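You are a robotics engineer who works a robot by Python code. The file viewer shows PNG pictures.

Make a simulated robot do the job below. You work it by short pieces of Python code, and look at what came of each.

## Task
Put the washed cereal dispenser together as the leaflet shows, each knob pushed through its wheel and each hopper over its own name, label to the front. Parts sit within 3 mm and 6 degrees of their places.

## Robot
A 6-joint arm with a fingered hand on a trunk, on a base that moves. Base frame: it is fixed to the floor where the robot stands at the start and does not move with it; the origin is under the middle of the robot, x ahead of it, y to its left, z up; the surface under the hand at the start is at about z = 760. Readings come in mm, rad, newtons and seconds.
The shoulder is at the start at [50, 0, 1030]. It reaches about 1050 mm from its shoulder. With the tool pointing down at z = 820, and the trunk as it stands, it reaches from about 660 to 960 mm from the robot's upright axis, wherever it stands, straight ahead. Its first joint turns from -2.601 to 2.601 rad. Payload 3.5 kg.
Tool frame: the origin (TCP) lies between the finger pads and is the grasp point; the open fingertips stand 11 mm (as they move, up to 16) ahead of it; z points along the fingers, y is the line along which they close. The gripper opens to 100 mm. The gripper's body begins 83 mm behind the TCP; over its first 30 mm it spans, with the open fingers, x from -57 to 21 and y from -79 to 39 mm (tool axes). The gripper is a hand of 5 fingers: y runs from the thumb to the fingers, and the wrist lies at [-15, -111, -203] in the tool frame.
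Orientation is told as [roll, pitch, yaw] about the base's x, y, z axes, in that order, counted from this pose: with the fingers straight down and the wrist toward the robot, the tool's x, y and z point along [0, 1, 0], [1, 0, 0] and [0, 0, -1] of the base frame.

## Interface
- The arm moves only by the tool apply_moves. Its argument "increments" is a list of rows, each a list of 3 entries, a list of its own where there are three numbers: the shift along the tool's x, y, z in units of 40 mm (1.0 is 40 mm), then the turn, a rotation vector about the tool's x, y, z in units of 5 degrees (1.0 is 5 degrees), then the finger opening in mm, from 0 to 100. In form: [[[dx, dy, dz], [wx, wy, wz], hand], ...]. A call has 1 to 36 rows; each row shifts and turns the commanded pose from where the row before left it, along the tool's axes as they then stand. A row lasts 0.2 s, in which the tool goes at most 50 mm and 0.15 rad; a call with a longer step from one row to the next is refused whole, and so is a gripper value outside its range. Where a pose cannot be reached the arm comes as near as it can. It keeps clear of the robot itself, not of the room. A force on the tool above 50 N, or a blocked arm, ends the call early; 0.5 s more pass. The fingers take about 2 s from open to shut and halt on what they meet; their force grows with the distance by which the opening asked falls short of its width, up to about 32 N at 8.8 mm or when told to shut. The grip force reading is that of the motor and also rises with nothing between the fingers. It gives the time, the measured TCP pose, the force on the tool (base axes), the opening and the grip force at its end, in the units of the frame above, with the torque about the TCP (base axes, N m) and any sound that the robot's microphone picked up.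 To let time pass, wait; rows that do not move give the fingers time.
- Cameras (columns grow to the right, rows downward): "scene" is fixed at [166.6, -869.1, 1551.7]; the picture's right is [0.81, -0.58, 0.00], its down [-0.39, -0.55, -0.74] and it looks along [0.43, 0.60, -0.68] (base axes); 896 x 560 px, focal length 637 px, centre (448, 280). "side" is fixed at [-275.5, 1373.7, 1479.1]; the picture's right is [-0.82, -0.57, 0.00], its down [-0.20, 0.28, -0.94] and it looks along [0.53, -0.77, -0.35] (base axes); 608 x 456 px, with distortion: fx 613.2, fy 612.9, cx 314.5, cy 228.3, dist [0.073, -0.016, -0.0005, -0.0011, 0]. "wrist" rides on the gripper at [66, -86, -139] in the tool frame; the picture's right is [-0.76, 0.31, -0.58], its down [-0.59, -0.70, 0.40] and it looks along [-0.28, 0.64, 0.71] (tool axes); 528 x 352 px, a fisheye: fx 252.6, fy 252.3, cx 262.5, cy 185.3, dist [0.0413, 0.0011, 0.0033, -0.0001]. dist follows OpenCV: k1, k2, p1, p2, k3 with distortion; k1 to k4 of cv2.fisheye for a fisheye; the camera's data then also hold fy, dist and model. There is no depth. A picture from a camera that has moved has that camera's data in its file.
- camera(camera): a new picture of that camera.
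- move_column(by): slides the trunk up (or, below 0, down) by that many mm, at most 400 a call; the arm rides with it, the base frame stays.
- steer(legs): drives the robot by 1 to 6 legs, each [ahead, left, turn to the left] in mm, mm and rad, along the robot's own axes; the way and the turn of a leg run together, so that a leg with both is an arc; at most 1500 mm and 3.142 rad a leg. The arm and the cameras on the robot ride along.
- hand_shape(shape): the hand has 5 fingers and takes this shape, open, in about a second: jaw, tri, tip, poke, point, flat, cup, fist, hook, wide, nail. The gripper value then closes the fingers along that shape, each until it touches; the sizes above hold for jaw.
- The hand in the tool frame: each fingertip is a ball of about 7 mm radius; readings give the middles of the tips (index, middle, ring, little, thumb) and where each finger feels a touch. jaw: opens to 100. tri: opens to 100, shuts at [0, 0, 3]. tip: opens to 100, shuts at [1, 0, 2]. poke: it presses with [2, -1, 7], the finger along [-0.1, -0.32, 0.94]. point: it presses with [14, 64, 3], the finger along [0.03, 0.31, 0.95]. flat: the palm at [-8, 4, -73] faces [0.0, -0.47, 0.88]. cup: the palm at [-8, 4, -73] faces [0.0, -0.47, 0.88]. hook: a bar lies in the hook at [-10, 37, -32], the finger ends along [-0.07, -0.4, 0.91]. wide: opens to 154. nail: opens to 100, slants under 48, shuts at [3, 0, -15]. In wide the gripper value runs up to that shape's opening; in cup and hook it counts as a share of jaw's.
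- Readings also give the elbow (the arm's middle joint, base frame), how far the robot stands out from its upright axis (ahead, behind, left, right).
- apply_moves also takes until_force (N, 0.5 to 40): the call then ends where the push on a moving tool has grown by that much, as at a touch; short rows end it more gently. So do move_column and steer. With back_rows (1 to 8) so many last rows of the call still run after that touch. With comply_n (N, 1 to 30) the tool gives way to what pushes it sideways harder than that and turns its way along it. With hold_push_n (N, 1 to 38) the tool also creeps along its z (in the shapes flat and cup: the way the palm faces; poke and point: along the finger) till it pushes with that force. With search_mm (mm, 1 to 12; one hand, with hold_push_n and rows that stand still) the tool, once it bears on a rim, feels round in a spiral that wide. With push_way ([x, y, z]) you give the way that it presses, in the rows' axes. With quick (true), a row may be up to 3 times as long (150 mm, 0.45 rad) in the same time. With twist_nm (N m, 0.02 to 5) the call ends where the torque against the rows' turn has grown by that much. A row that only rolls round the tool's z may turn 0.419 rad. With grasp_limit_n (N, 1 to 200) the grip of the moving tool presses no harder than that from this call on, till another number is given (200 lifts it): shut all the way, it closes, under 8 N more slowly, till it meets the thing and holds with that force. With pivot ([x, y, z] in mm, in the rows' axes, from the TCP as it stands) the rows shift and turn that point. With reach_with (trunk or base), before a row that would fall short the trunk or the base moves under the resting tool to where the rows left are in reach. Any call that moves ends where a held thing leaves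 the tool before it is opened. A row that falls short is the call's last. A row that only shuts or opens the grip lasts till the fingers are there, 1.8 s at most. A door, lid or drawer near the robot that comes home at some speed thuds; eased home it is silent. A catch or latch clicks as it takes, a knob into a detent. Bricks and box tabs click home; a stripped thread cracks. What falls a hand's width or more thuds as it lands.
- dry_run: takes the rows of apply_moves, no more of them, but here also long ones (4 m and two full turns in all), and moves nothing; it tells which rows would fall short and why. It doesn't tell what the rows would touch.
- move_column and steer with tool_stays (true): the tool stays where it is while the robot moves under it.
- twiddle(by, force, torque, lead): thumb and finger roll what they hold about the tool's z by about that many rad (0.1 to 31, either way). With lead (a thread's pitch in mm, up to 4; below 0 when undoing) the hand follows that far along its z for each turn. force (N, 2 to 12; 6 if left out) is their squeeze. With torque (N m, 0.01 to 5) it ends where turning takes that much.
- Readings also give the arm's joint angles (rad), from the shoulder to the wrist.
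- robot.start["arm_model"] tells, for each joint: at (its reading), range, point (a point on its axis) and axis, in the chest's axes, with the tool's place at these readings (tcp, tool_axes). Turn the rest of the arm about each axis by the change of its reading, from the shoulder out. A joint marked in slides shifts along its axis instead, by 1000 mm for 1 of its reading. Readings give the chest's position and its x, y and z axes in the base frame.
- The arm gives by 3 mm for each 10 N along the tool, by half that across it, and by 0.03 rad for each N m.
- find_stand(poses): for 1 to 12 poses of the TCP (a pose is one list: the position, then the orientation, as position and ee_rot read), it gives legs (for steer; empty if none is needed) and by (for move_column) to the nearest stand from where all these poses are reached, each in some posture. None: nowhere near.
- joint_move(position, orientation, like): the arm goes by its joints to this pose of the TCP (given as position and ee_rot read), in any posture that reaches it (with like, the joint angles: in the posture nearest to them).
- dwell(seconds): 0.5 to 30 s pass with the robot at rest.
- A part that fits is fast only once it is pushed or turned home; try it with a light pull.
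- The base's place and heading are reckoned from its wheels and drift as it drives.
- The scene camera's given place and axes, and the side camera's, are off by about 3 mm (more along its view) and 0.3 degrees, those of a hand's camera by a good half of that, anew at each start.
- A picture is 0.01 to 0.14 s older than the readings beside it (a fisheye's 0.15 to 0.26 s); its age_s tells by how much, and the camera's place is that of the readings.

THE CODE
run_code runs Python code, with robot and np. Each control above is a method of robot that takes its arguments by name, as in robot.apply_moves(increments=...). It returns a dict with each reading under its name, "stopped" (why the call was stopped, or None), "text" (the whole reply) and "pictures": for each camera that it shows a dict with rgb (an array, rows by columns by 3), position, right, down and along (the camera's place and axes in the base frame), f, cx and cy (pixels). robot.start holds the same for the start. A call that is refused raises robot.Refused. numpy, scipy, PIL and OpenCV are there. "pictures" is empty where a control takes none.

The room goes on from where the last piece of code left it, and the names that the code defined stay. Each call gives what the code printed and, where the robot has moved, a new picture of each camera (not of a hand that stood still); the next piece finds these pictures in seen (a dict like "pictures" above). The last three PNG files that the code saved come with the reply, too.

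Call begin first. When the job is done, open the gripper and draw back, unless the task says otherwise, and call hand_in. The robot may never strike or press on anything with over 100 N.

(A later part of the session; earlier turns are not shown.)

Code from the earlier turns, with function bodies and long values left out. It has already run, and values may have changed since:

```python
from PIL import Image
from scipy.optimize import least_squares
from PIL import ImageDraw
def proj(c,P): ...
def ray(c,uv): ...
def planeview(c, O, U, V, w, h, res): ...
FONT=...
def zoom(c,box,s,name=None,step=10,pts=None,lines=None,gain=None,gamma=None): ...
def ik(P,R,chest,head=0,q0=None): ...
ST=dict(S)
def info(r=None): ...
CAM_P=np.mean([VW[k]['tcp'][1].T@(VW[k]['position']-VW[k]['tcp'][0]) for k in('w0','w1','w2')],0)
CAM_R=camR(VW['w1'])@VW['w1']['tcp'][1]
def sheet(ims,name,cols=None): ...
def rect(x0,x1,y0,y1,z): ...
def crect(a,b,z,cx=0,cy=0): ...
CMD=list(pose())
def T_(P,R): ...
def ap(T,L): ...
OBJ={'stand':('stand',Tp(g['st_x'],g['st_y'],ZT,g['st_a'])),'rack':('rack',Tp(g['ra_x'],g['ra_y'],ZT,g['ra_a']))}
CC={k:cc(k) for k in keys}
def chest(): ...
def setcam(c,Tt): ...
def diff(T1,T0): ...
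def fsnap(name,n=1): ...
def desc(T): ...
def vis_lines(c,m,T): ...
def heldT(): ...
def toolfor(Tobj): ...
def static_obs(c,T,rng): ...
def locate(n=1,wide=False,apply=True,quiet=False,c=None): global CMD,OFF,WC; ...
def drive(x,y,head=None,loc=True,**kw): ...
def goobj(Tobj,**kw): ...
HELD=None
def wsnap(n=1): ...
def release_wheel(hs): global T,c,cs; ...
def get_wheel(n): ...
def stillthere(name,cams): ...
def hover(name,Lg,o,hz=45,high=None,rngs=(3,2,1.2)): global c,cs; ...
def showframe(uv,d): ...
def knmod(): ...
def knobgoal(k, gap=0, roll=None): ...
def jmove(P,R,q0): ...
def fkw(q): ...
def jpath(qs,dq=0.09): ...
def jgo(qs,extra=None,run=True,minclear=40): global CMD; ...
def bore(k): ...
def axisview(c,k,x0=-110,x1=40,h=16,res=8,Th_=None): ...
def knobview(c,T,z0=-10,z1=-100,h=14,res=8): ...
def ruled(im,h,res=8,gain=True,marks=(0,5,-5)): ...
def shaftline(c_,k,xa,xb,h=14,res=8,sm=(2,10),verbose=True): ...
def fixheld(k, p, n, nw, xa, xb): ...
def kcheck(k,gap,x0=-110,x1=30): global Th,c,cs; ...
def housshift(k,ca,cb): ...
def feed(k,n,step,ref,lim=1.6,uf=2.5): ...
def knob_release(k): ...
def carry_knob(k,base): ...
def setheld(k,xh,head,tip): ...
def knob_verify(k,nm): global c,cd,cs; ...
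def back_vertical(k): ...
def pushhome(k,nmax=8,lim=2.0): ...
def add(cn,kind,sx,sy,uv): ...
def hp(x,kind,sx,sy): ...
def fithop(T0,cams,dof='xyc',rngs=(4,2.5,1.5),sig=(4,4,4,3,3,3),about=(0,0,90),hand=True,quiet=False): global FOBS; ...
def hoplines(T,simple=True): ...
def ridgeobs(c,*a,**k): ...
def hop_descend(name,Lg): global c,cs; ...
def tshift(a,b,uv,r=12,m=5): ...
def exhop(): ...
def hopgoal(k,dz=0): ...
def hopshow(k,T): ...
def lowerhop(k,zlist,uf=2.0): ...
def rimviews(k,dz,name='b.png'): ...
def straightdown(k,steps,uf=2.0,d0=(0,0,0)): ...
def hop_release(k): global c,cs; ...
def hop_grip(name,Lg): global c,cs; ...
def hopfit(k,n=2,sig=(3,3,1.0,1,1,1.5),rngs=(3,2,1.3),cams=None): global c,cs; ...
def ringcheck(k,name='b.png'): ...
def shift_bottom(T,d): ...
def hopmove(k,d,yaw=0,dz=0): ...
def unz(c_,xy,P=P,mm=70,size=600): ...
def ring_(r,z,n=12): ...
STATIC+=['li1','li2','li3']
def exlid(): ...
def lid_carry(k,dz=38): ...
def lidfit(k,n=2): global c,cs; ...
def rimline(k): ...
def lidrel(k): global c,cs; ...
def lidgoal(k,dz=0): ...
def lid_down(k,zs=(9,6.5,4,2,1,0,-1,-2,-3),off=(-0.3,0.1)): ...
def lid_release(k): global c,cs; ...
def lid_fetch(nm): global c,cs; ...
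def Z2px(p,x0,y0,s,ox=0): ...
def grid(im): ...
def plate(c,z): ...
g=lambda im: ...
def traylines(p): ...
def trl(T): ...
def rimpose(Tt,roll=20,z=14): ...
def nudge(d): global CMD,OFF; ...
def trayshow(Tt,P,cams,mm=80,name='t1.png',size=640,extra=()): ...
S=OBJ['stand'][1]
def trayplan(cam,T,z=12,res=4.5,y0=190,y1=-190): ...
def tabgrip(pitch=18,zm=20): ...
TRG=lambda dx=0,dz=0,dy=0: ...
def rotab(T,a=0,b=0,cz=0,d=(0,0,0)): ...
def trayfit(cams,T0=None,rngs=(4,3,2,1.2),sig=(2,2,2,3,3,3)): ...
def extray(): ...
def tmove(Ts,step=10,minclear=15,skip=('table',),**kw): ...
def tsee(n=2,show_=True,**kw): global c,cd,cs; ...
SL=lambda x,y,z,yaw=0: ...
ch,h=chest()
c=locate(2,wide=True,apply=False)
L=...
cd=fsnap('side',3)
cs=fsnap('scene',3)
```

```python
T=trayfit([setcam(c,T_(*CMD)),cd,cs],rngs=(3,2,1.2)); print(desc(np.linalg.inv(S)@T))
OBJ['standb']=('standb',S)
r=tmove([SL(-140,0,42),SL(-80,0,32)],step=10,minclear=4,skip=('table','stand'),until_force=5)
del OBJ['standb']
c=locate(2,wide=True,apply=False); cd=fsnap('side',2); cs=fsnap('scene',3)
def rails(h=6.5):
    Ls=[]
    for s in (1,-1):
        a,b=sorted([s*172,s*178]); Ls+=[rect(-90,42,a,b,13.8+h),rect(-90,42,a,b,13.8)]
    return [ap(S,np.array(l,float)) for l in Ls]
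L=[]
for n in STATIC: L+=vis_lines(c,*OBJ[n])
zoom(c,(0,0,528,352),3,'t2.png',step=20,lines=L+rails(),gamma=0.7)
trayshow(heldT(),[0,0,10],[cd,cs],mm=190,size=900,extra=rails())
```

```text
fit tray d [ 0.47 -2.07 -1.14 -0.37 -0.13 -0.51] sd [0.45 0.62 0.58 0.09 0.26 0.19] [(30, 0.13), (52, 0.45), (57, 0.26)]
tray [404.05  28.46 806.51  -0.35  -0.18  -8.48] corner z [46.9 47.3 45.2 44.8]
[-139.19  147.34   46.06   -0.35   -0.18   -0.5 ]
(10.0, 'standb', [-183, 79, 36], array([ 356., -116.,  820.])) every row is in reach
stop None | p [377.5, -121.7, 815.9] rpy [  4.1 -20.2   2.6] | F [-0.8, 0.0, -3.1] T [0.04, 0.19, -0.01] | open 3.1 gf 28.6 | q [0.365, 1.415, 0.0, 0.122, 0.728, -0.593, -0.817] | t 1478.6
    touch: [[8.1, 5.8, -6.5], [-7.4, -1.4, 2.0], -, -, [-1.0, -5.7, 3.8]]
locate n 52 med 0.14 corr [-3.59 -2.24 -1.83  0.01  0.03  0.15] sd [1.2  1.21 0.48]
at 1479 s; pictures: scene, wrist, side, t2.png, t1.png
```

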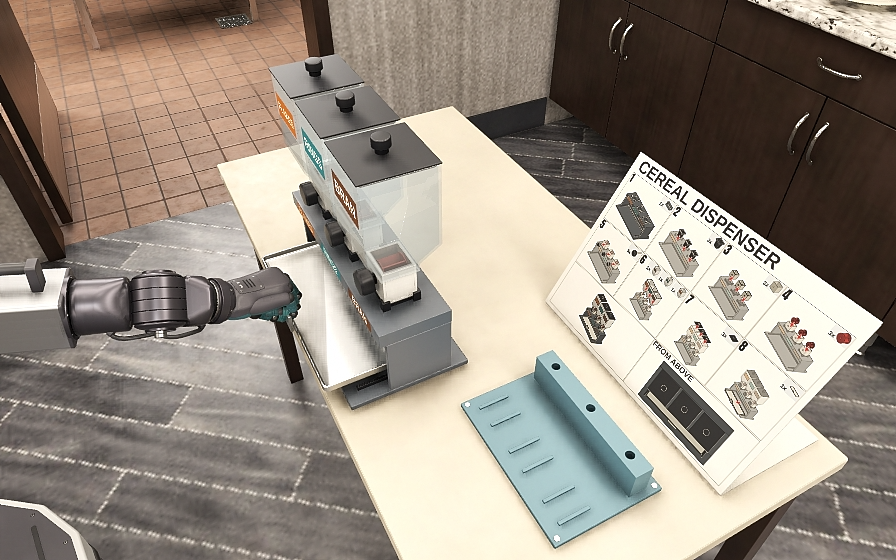

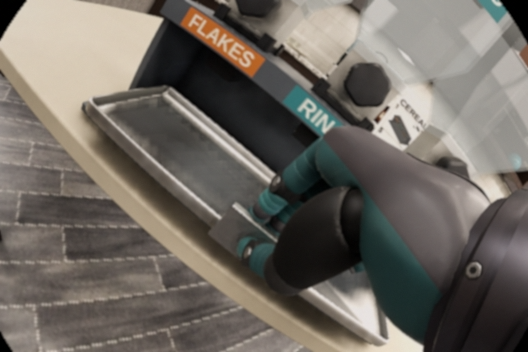

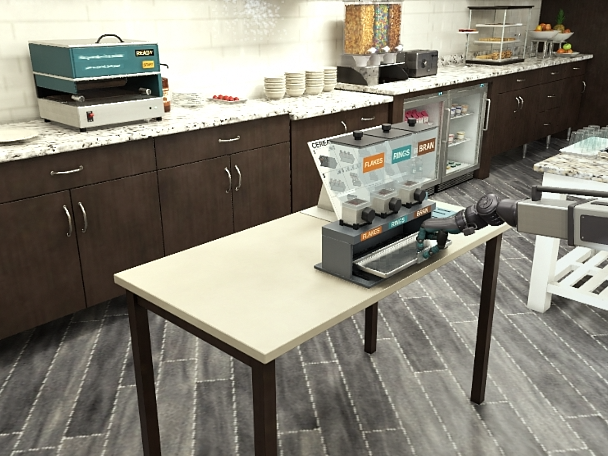

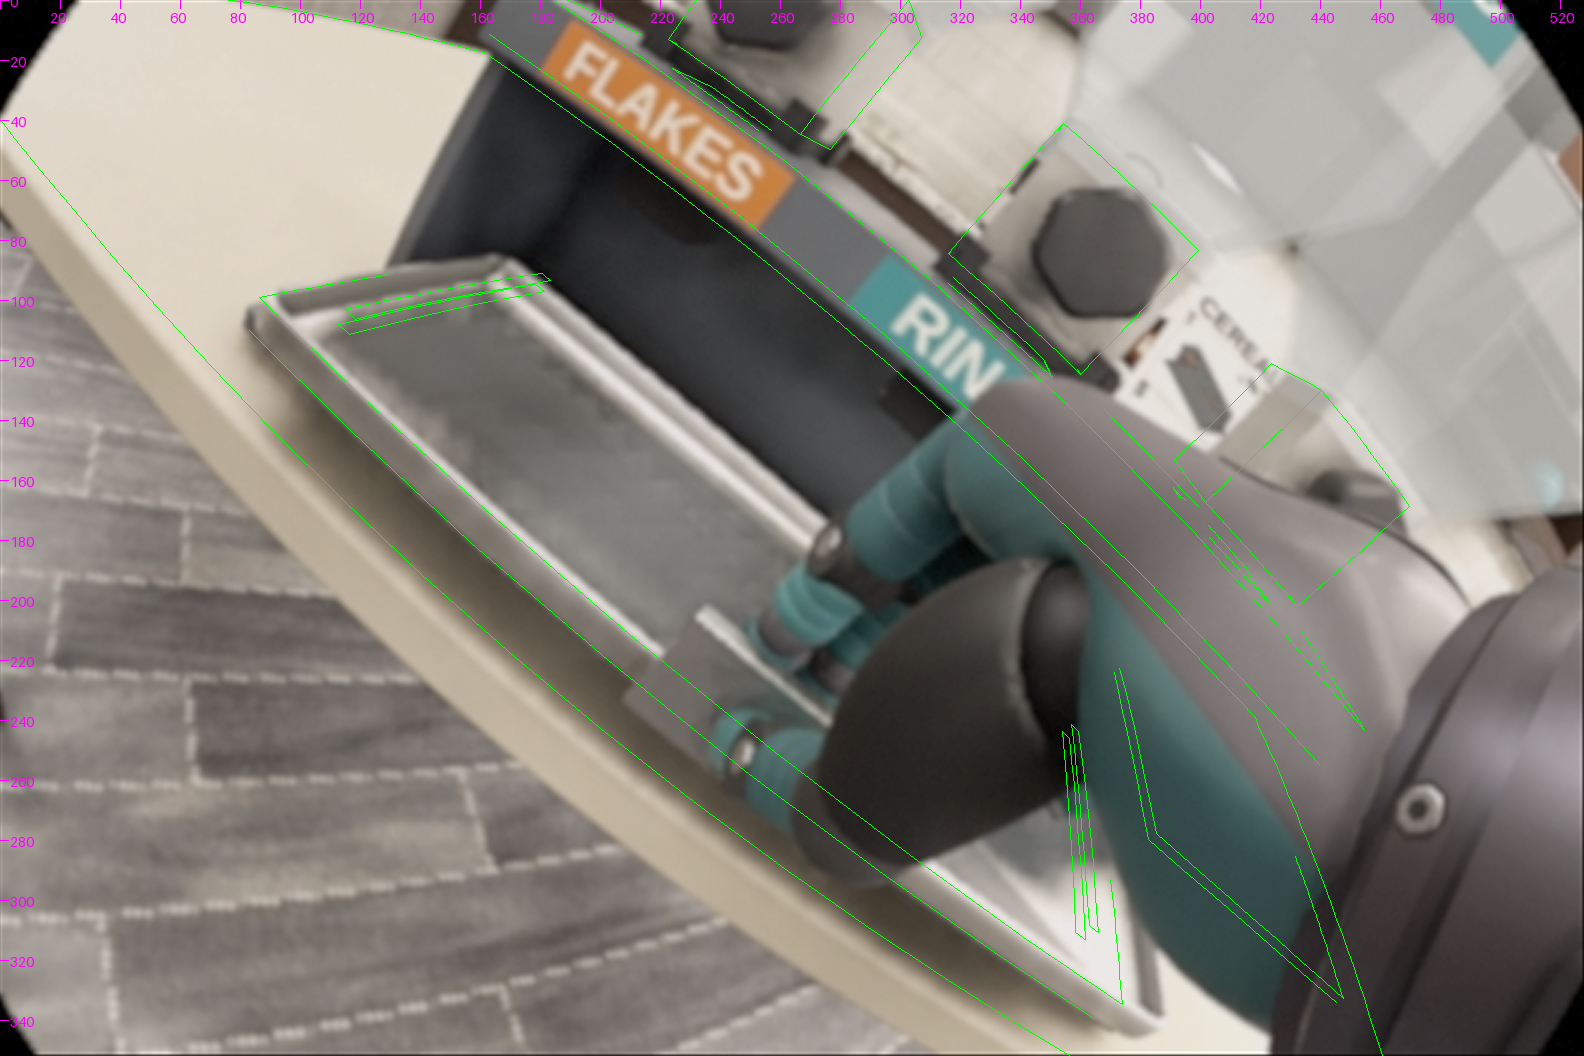

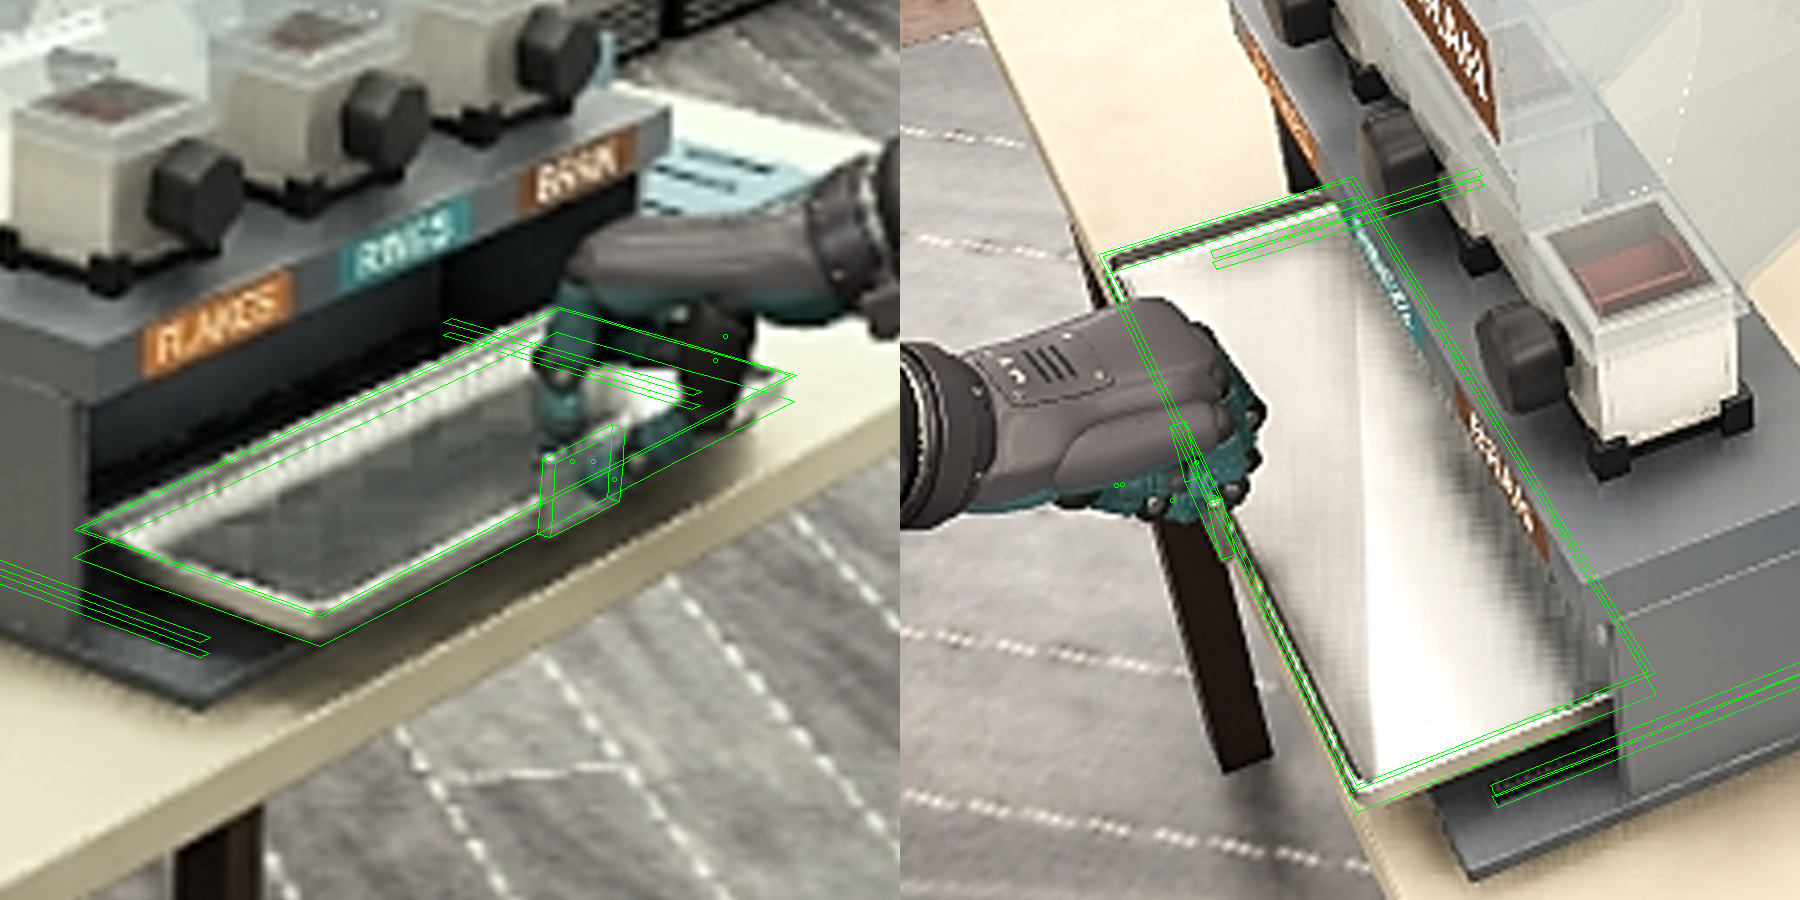

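```python
CC['ti_w']=c; CC['ti_s']=cs; CC['ti_d']=cd
Tw=setcam(c,T_(*CMD))
Tc=T_(*CMD); 
# the hand pose as found from the wrist picture
def handof(c):
    Rw=np.array([c['right'],c['down'],c['along']]).T@CAM_R; return T_(np.array(c['position'])-Rw@CAM_P,Rw)
Th=handof(c); print(diff(Th,Tc))
T1=Th@HELD[2]; print(desc(np.linalg.inv(S)@T1))
sheet([trayplan(c,T1),trayplan(cs,T1)],'t1.png',1)
sheet([trayplan(cd,T1)],'t2.png',1)
```

```text
[-0.52 -3.69 -0.3  -0.46 -0.14  0.25]
[-79.93  -3.63  31.92  -0.44  -0.2    0.25]
at 1479 s; pictures: t1.png, t2.png
```

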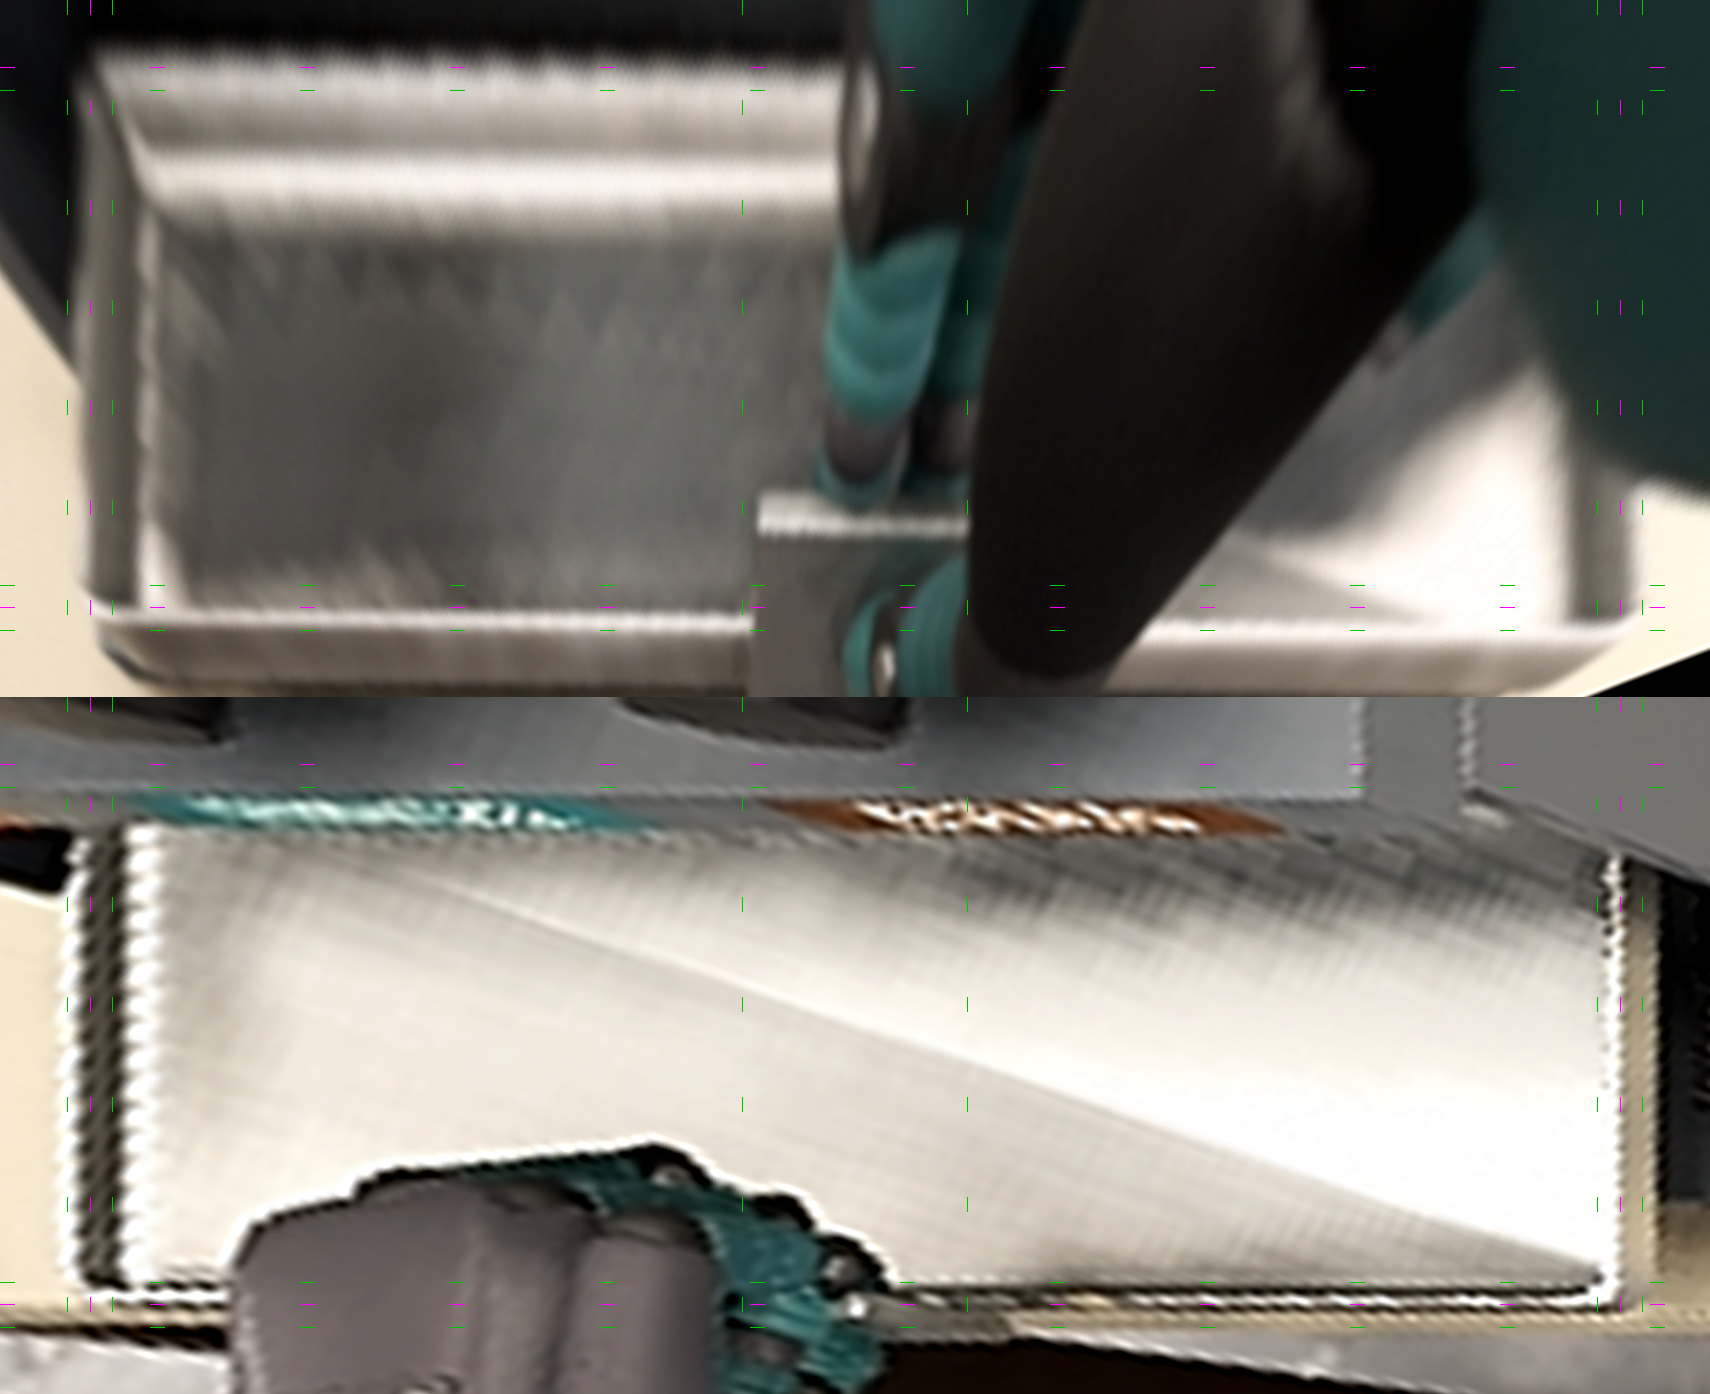

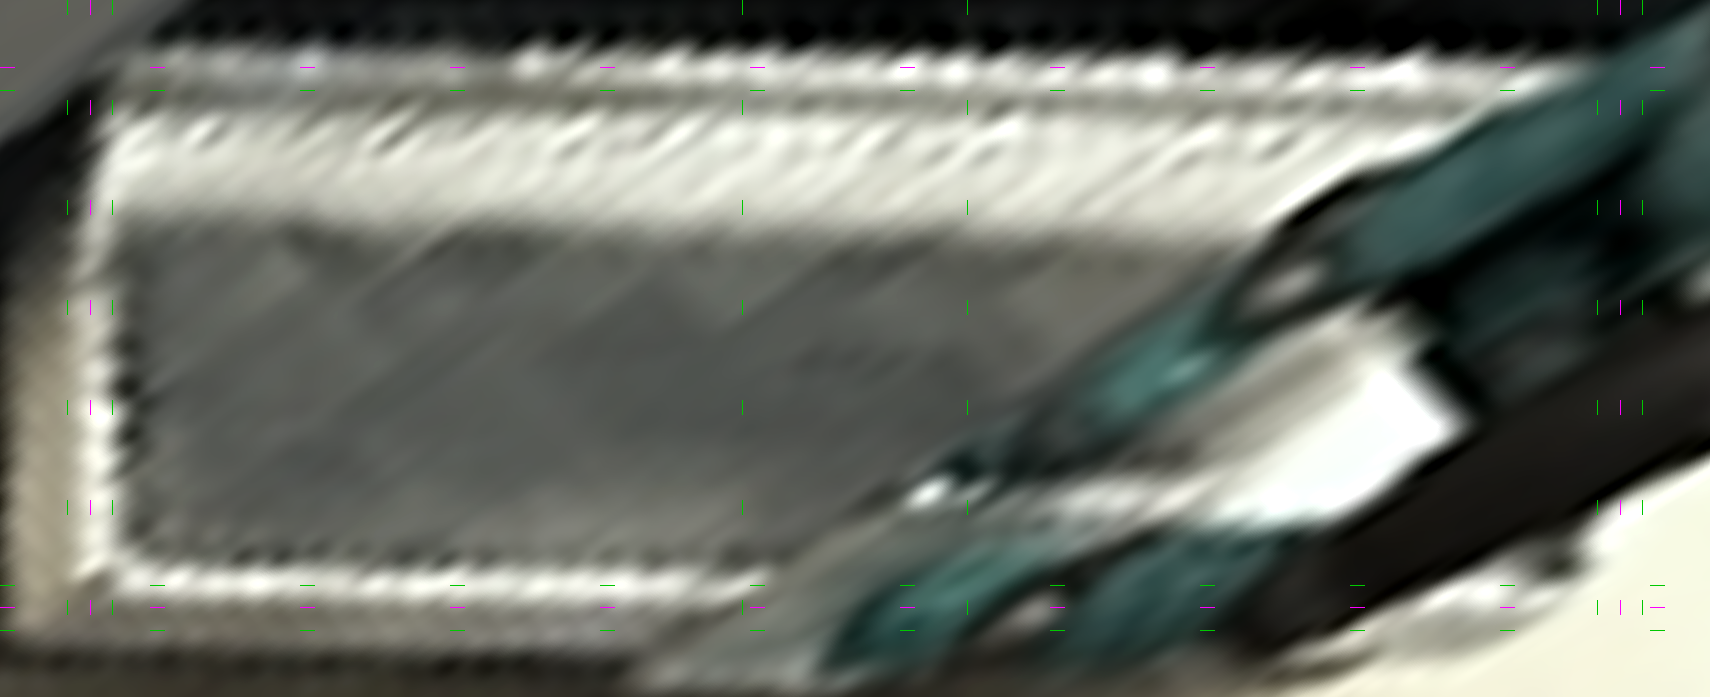

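```python
def pv2px(cam,T,u,v,z=12,res=4.5): return proj(cam,ap(T,[75-v/res,190-u/res,z]))[0]
def rimsolve(obs,T0,sig=(4,4,3,1.5,2,2)):
    # obs: (cam,px,axis,value,weight); residual in px between the point and the projected rim line
    def f(x):
        T=rotab(T0,*x[3:],d=x[:3]); out=[]
        for cam,px,ax,val,w in obs:
            d=ray(cam,px); o=np.array(cam['position']); Ti=np.linalg.inv(T); ol=ap(Ti,o); dl=Ti[:3,:3]@d
            p=ol+dl*(12-ol[2])/dl[2]; q=p.copy(); q[ax]=val; q2=q.copy(); q2[1-ax]+=2
            a,b=proj(cam,ap(T,np.array([q,q2]))); t=(b-a)/np.linalg.norm(b-a); e=px-a; out.append(w*(e[0]*t[1]-e[1]*t[0]))
        return np.r_[np.array(out)/0.5,x/np.array(sig)]
    s=least_squares(f,np.zeros(6)); T=rotab(T0,*s.x[3:],d=s.x[:3])
    print('res px',(f(s.x)[:-6]*0.5).round(1),'sd',np.sqrt(np.diag(np.linalg.inv(s.jac.T@s.jac))).round(2))
    print('in stand',desc(np.linalg.inv(S)@T),'corner z over plate',(ap(np.linalg.inv(S)@T,crect(120,340,0)[:4])[:,2]-13.8).round(1)); return T
O=[]
for (u,v,ax,val) in [(84,250,1,169),(86,500,1,169),(200,58,0,60),(800,66,0,60),(200,618,0,-59.7),(700,623,0,-59.7),(1200,630,0,-59.7),(1550,633,0,-59.7),(1632,550,1,-168)]: O.append((c,pv2px(c,T1,u,v),ax,val,1))
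for (u,v,ax,val) in [(82,203,1,168.2),(82,553,1,168.2),(1613,173,1,-168.7),(1612,553,1,-168.7),(150,600,0,-58.7),(1500,606,0,-58.7)]: O.append((cs,pv2px(cs,T1,u,v),ax,val,1.3))
Tn=rimsolve(O,T1)
for (u,v,ax,val) in [(100,450,1,169),(300,583,0,-59),(700,585,0,-59),(300,65,0,59),(1400,75,0,59)]: O.append((cd,pv2px(cd,T1,u,v),ax,val,0.5))
Tn2=rimsolve(O,T1)
Ls=vis_lines(cd,*OBJ['stand'])+rails()
zoom(CC['sd_l'],(305,215,455,300),11,'t1.png',step=10,lines=Ls,gamma=0.6)
```

```text
res px [ 0.3  0.6  0.3  0.5  0.6  0.9  1.4  1.2 -2.7  0.6  1.2 -0.3  0.3 -1.8 -2.4] sd [0.36 0.45 0.33 0.1  0.24 0.13]
in stand [-82.66  -3.66  32.87  -0.3   -1.2   -0.01] corner z over plate [18.7 21.2 19.4 16.9]
res px [ 0.3  0.6  0.3  0.5  0.7  0.9  1.4  1.2 -2.6  0.6  1.2 -0.3  0.3 -1.8 -2.4  0.  -0.8 -0.8 -0.1 -0. ] sd [0.36 0.45 0.33 0.1  0.24 0.13]
in stand [-82.64  -3.67  32.88  -0.29  -1.18  -0.02] corner z over plate [18.7 21.2 19.4 17. ]
at 1479 s; pictures: t1.png
```

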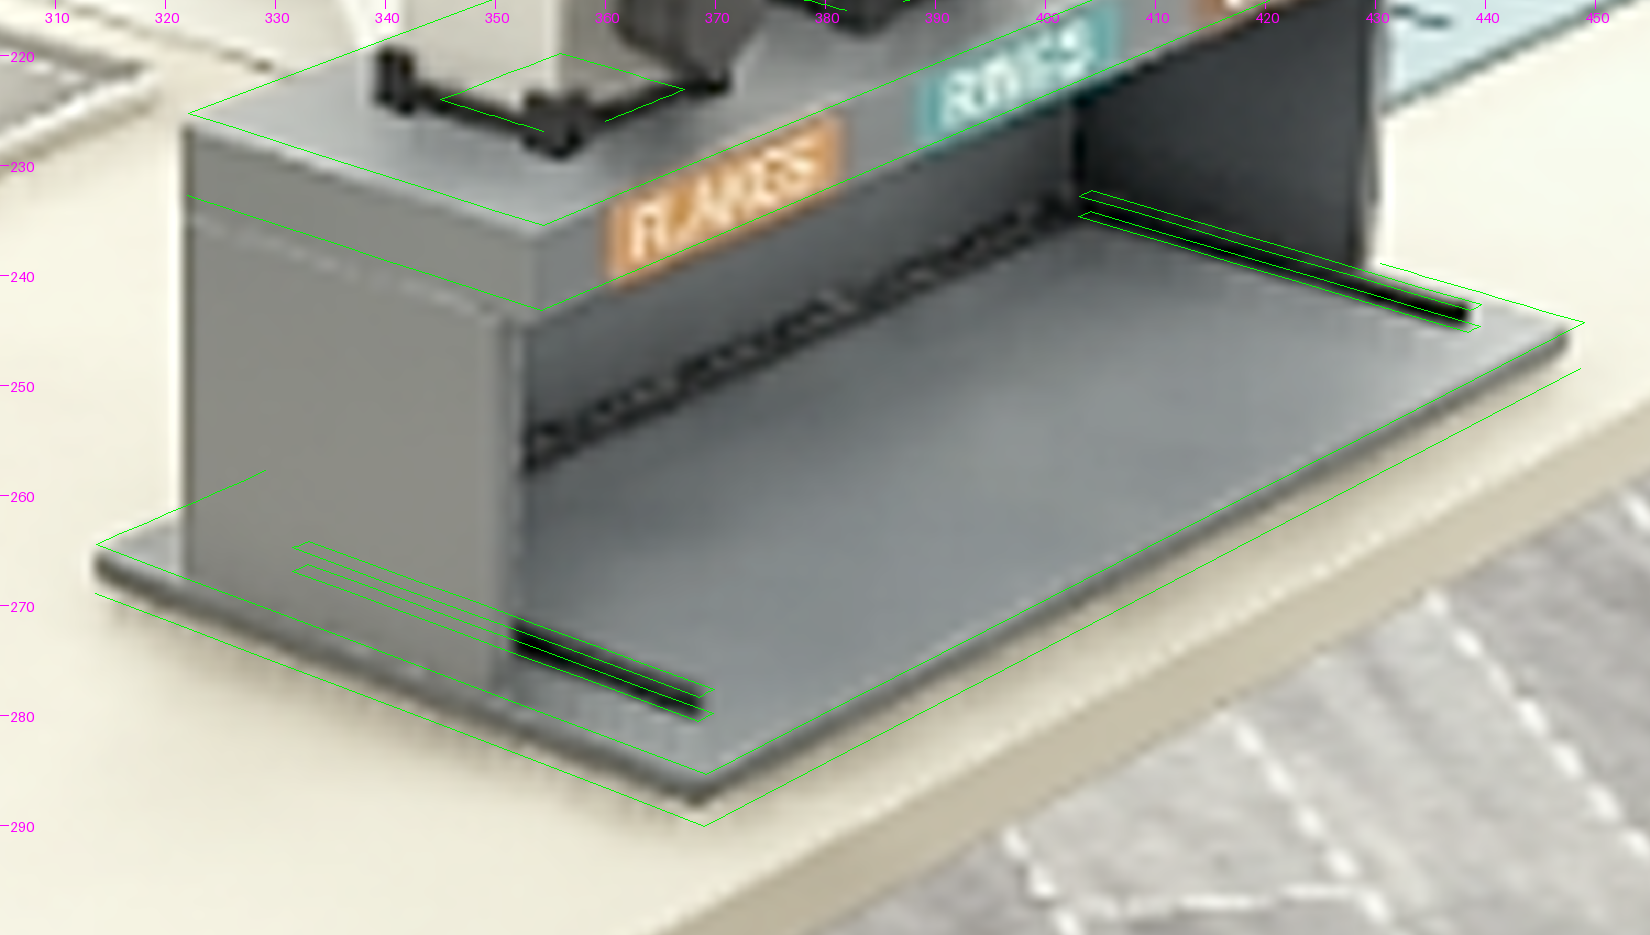

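```python
Pp,O_=static_obs(c,T_(*CMD),1.5)
zoom(c,(0,0,528,352),3,'t2.png',step=20,pts=Pp,gamma=0.7); print(len(Pp))
```

```text
38
at 1479 s; pictures: t2.png
```

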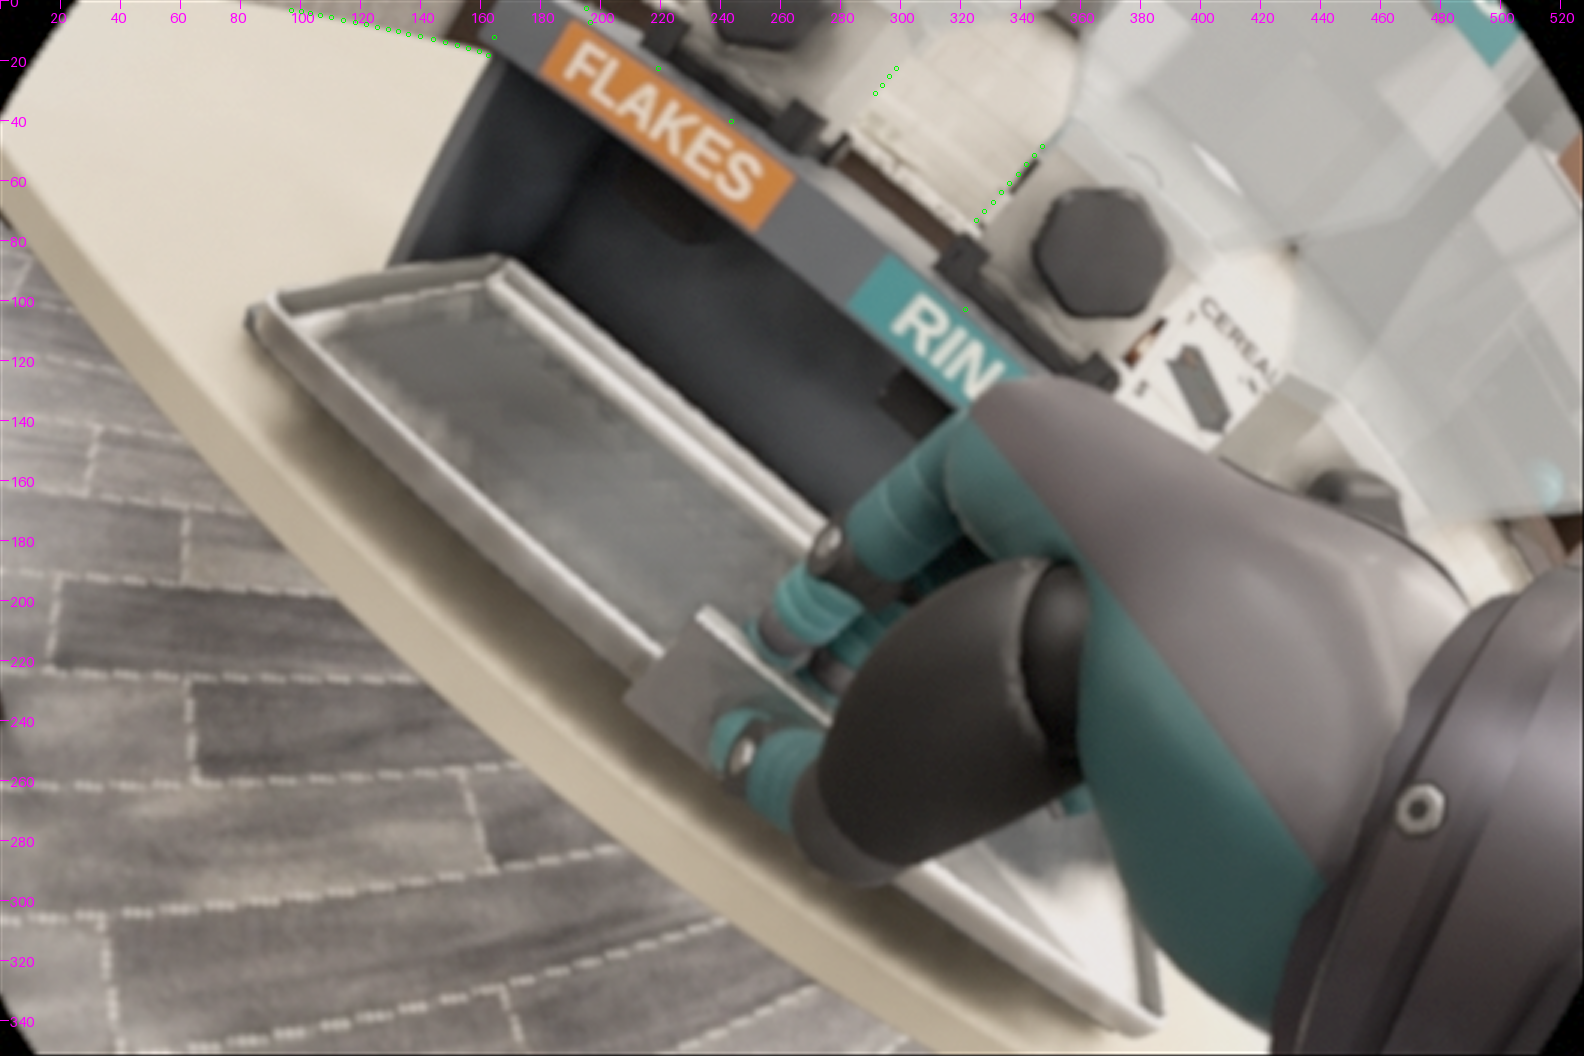

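```python
Tn=rotab(Tn,0,0.5,0,d=(1.5,0,0))
HELD[2]=np.linalg.inv(T_(*CMD))@Tn
r=goobj(SL(-70,0,30),step=3,until_force=2.5,quiet=True); print(r['stopped'])
r=goobj(SL(-50,0,13.8+10),step=3,until_force=2.5,quiet=True); info(r)
c=wsnap(2); c=setcam(c,T_(*CMD)); cs=fsnap('scene',4); cd=fsnap('side',3); print(ST['mean force'])
T1=heldT()
def endview(cam,z,y0,y1,x0=-125,x1=-20,res=8,T=None):
    im=planeview(cam,ap(S,[x1,y0,z]),-S[:3,1],-S[:3,0],y0-y1,x1-x0,res); im=(255*(im/255.)**0.6).astype(np.uint8)
    I=Image.fromarray(im); d=ImageDraw.Draw(I)
    for y in range(int(y1)//5*5+5,int(y0),5):
        u=(y0-y)*res; d.line([(u,0),(u,14 if y%10 else 24)],fill=(255,0,255)); d.line([(u,I.height-14),(u,I.height)],fill=(255,0,255))
        if y%10==0: d.text((u-12,26),str(y),fill=(255,0,255),font=FONT)
    for x in range(int(x0)//5*5+5,int(x1),5):
        v=(x1-x)*res; d.line([(0,v),(14 if x%10 else 24,v)],fill=(255,0,255))
        if x%10==0: d.text((26,v-7),str(x),fill=(255,0,255),font=FONT)
    return I
sheet([trayplan(c,T1),trayplan(cs,T1)],'t1.png',1)
sheet([zoom(cs,(325,355,400,410),12,step=0,lines=rails()+trl(T1)[:3],gamma=0.6),zoom(cd,(345,255,395,292),18,step=0,lines=rails()+trl(T1)[:3],gamma=0.6),zoom(cs,(325,355,400,410),12,step=0,gamma=0.6),zoom(cd,(345,255,395,292),18,step=0,gamma=0.6)],'t2.png',2)
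```

```text
None
stop None | p [409.5, -122.8, 807.4] rpy [  4.7 -19.6   2.5] | F [-0.1, 1.2, -3.0] T [0.01, 0.14, -0.01] | open 3.1 gf 27.5 | q [0.353, 1.415, 0.0, 0.155, 0.71, -0.595, -0.787] | t 1482.3
    touch: [[7.9, 6.4, -5.6], [-7.3, -1.3, 1.3], -, -, [-1.3, -6.1, 4.4]]
[-0.07, -0.05, -2.69]
at 1483 s; pictures: scene, wrist, side, t1.png, t2.png
```

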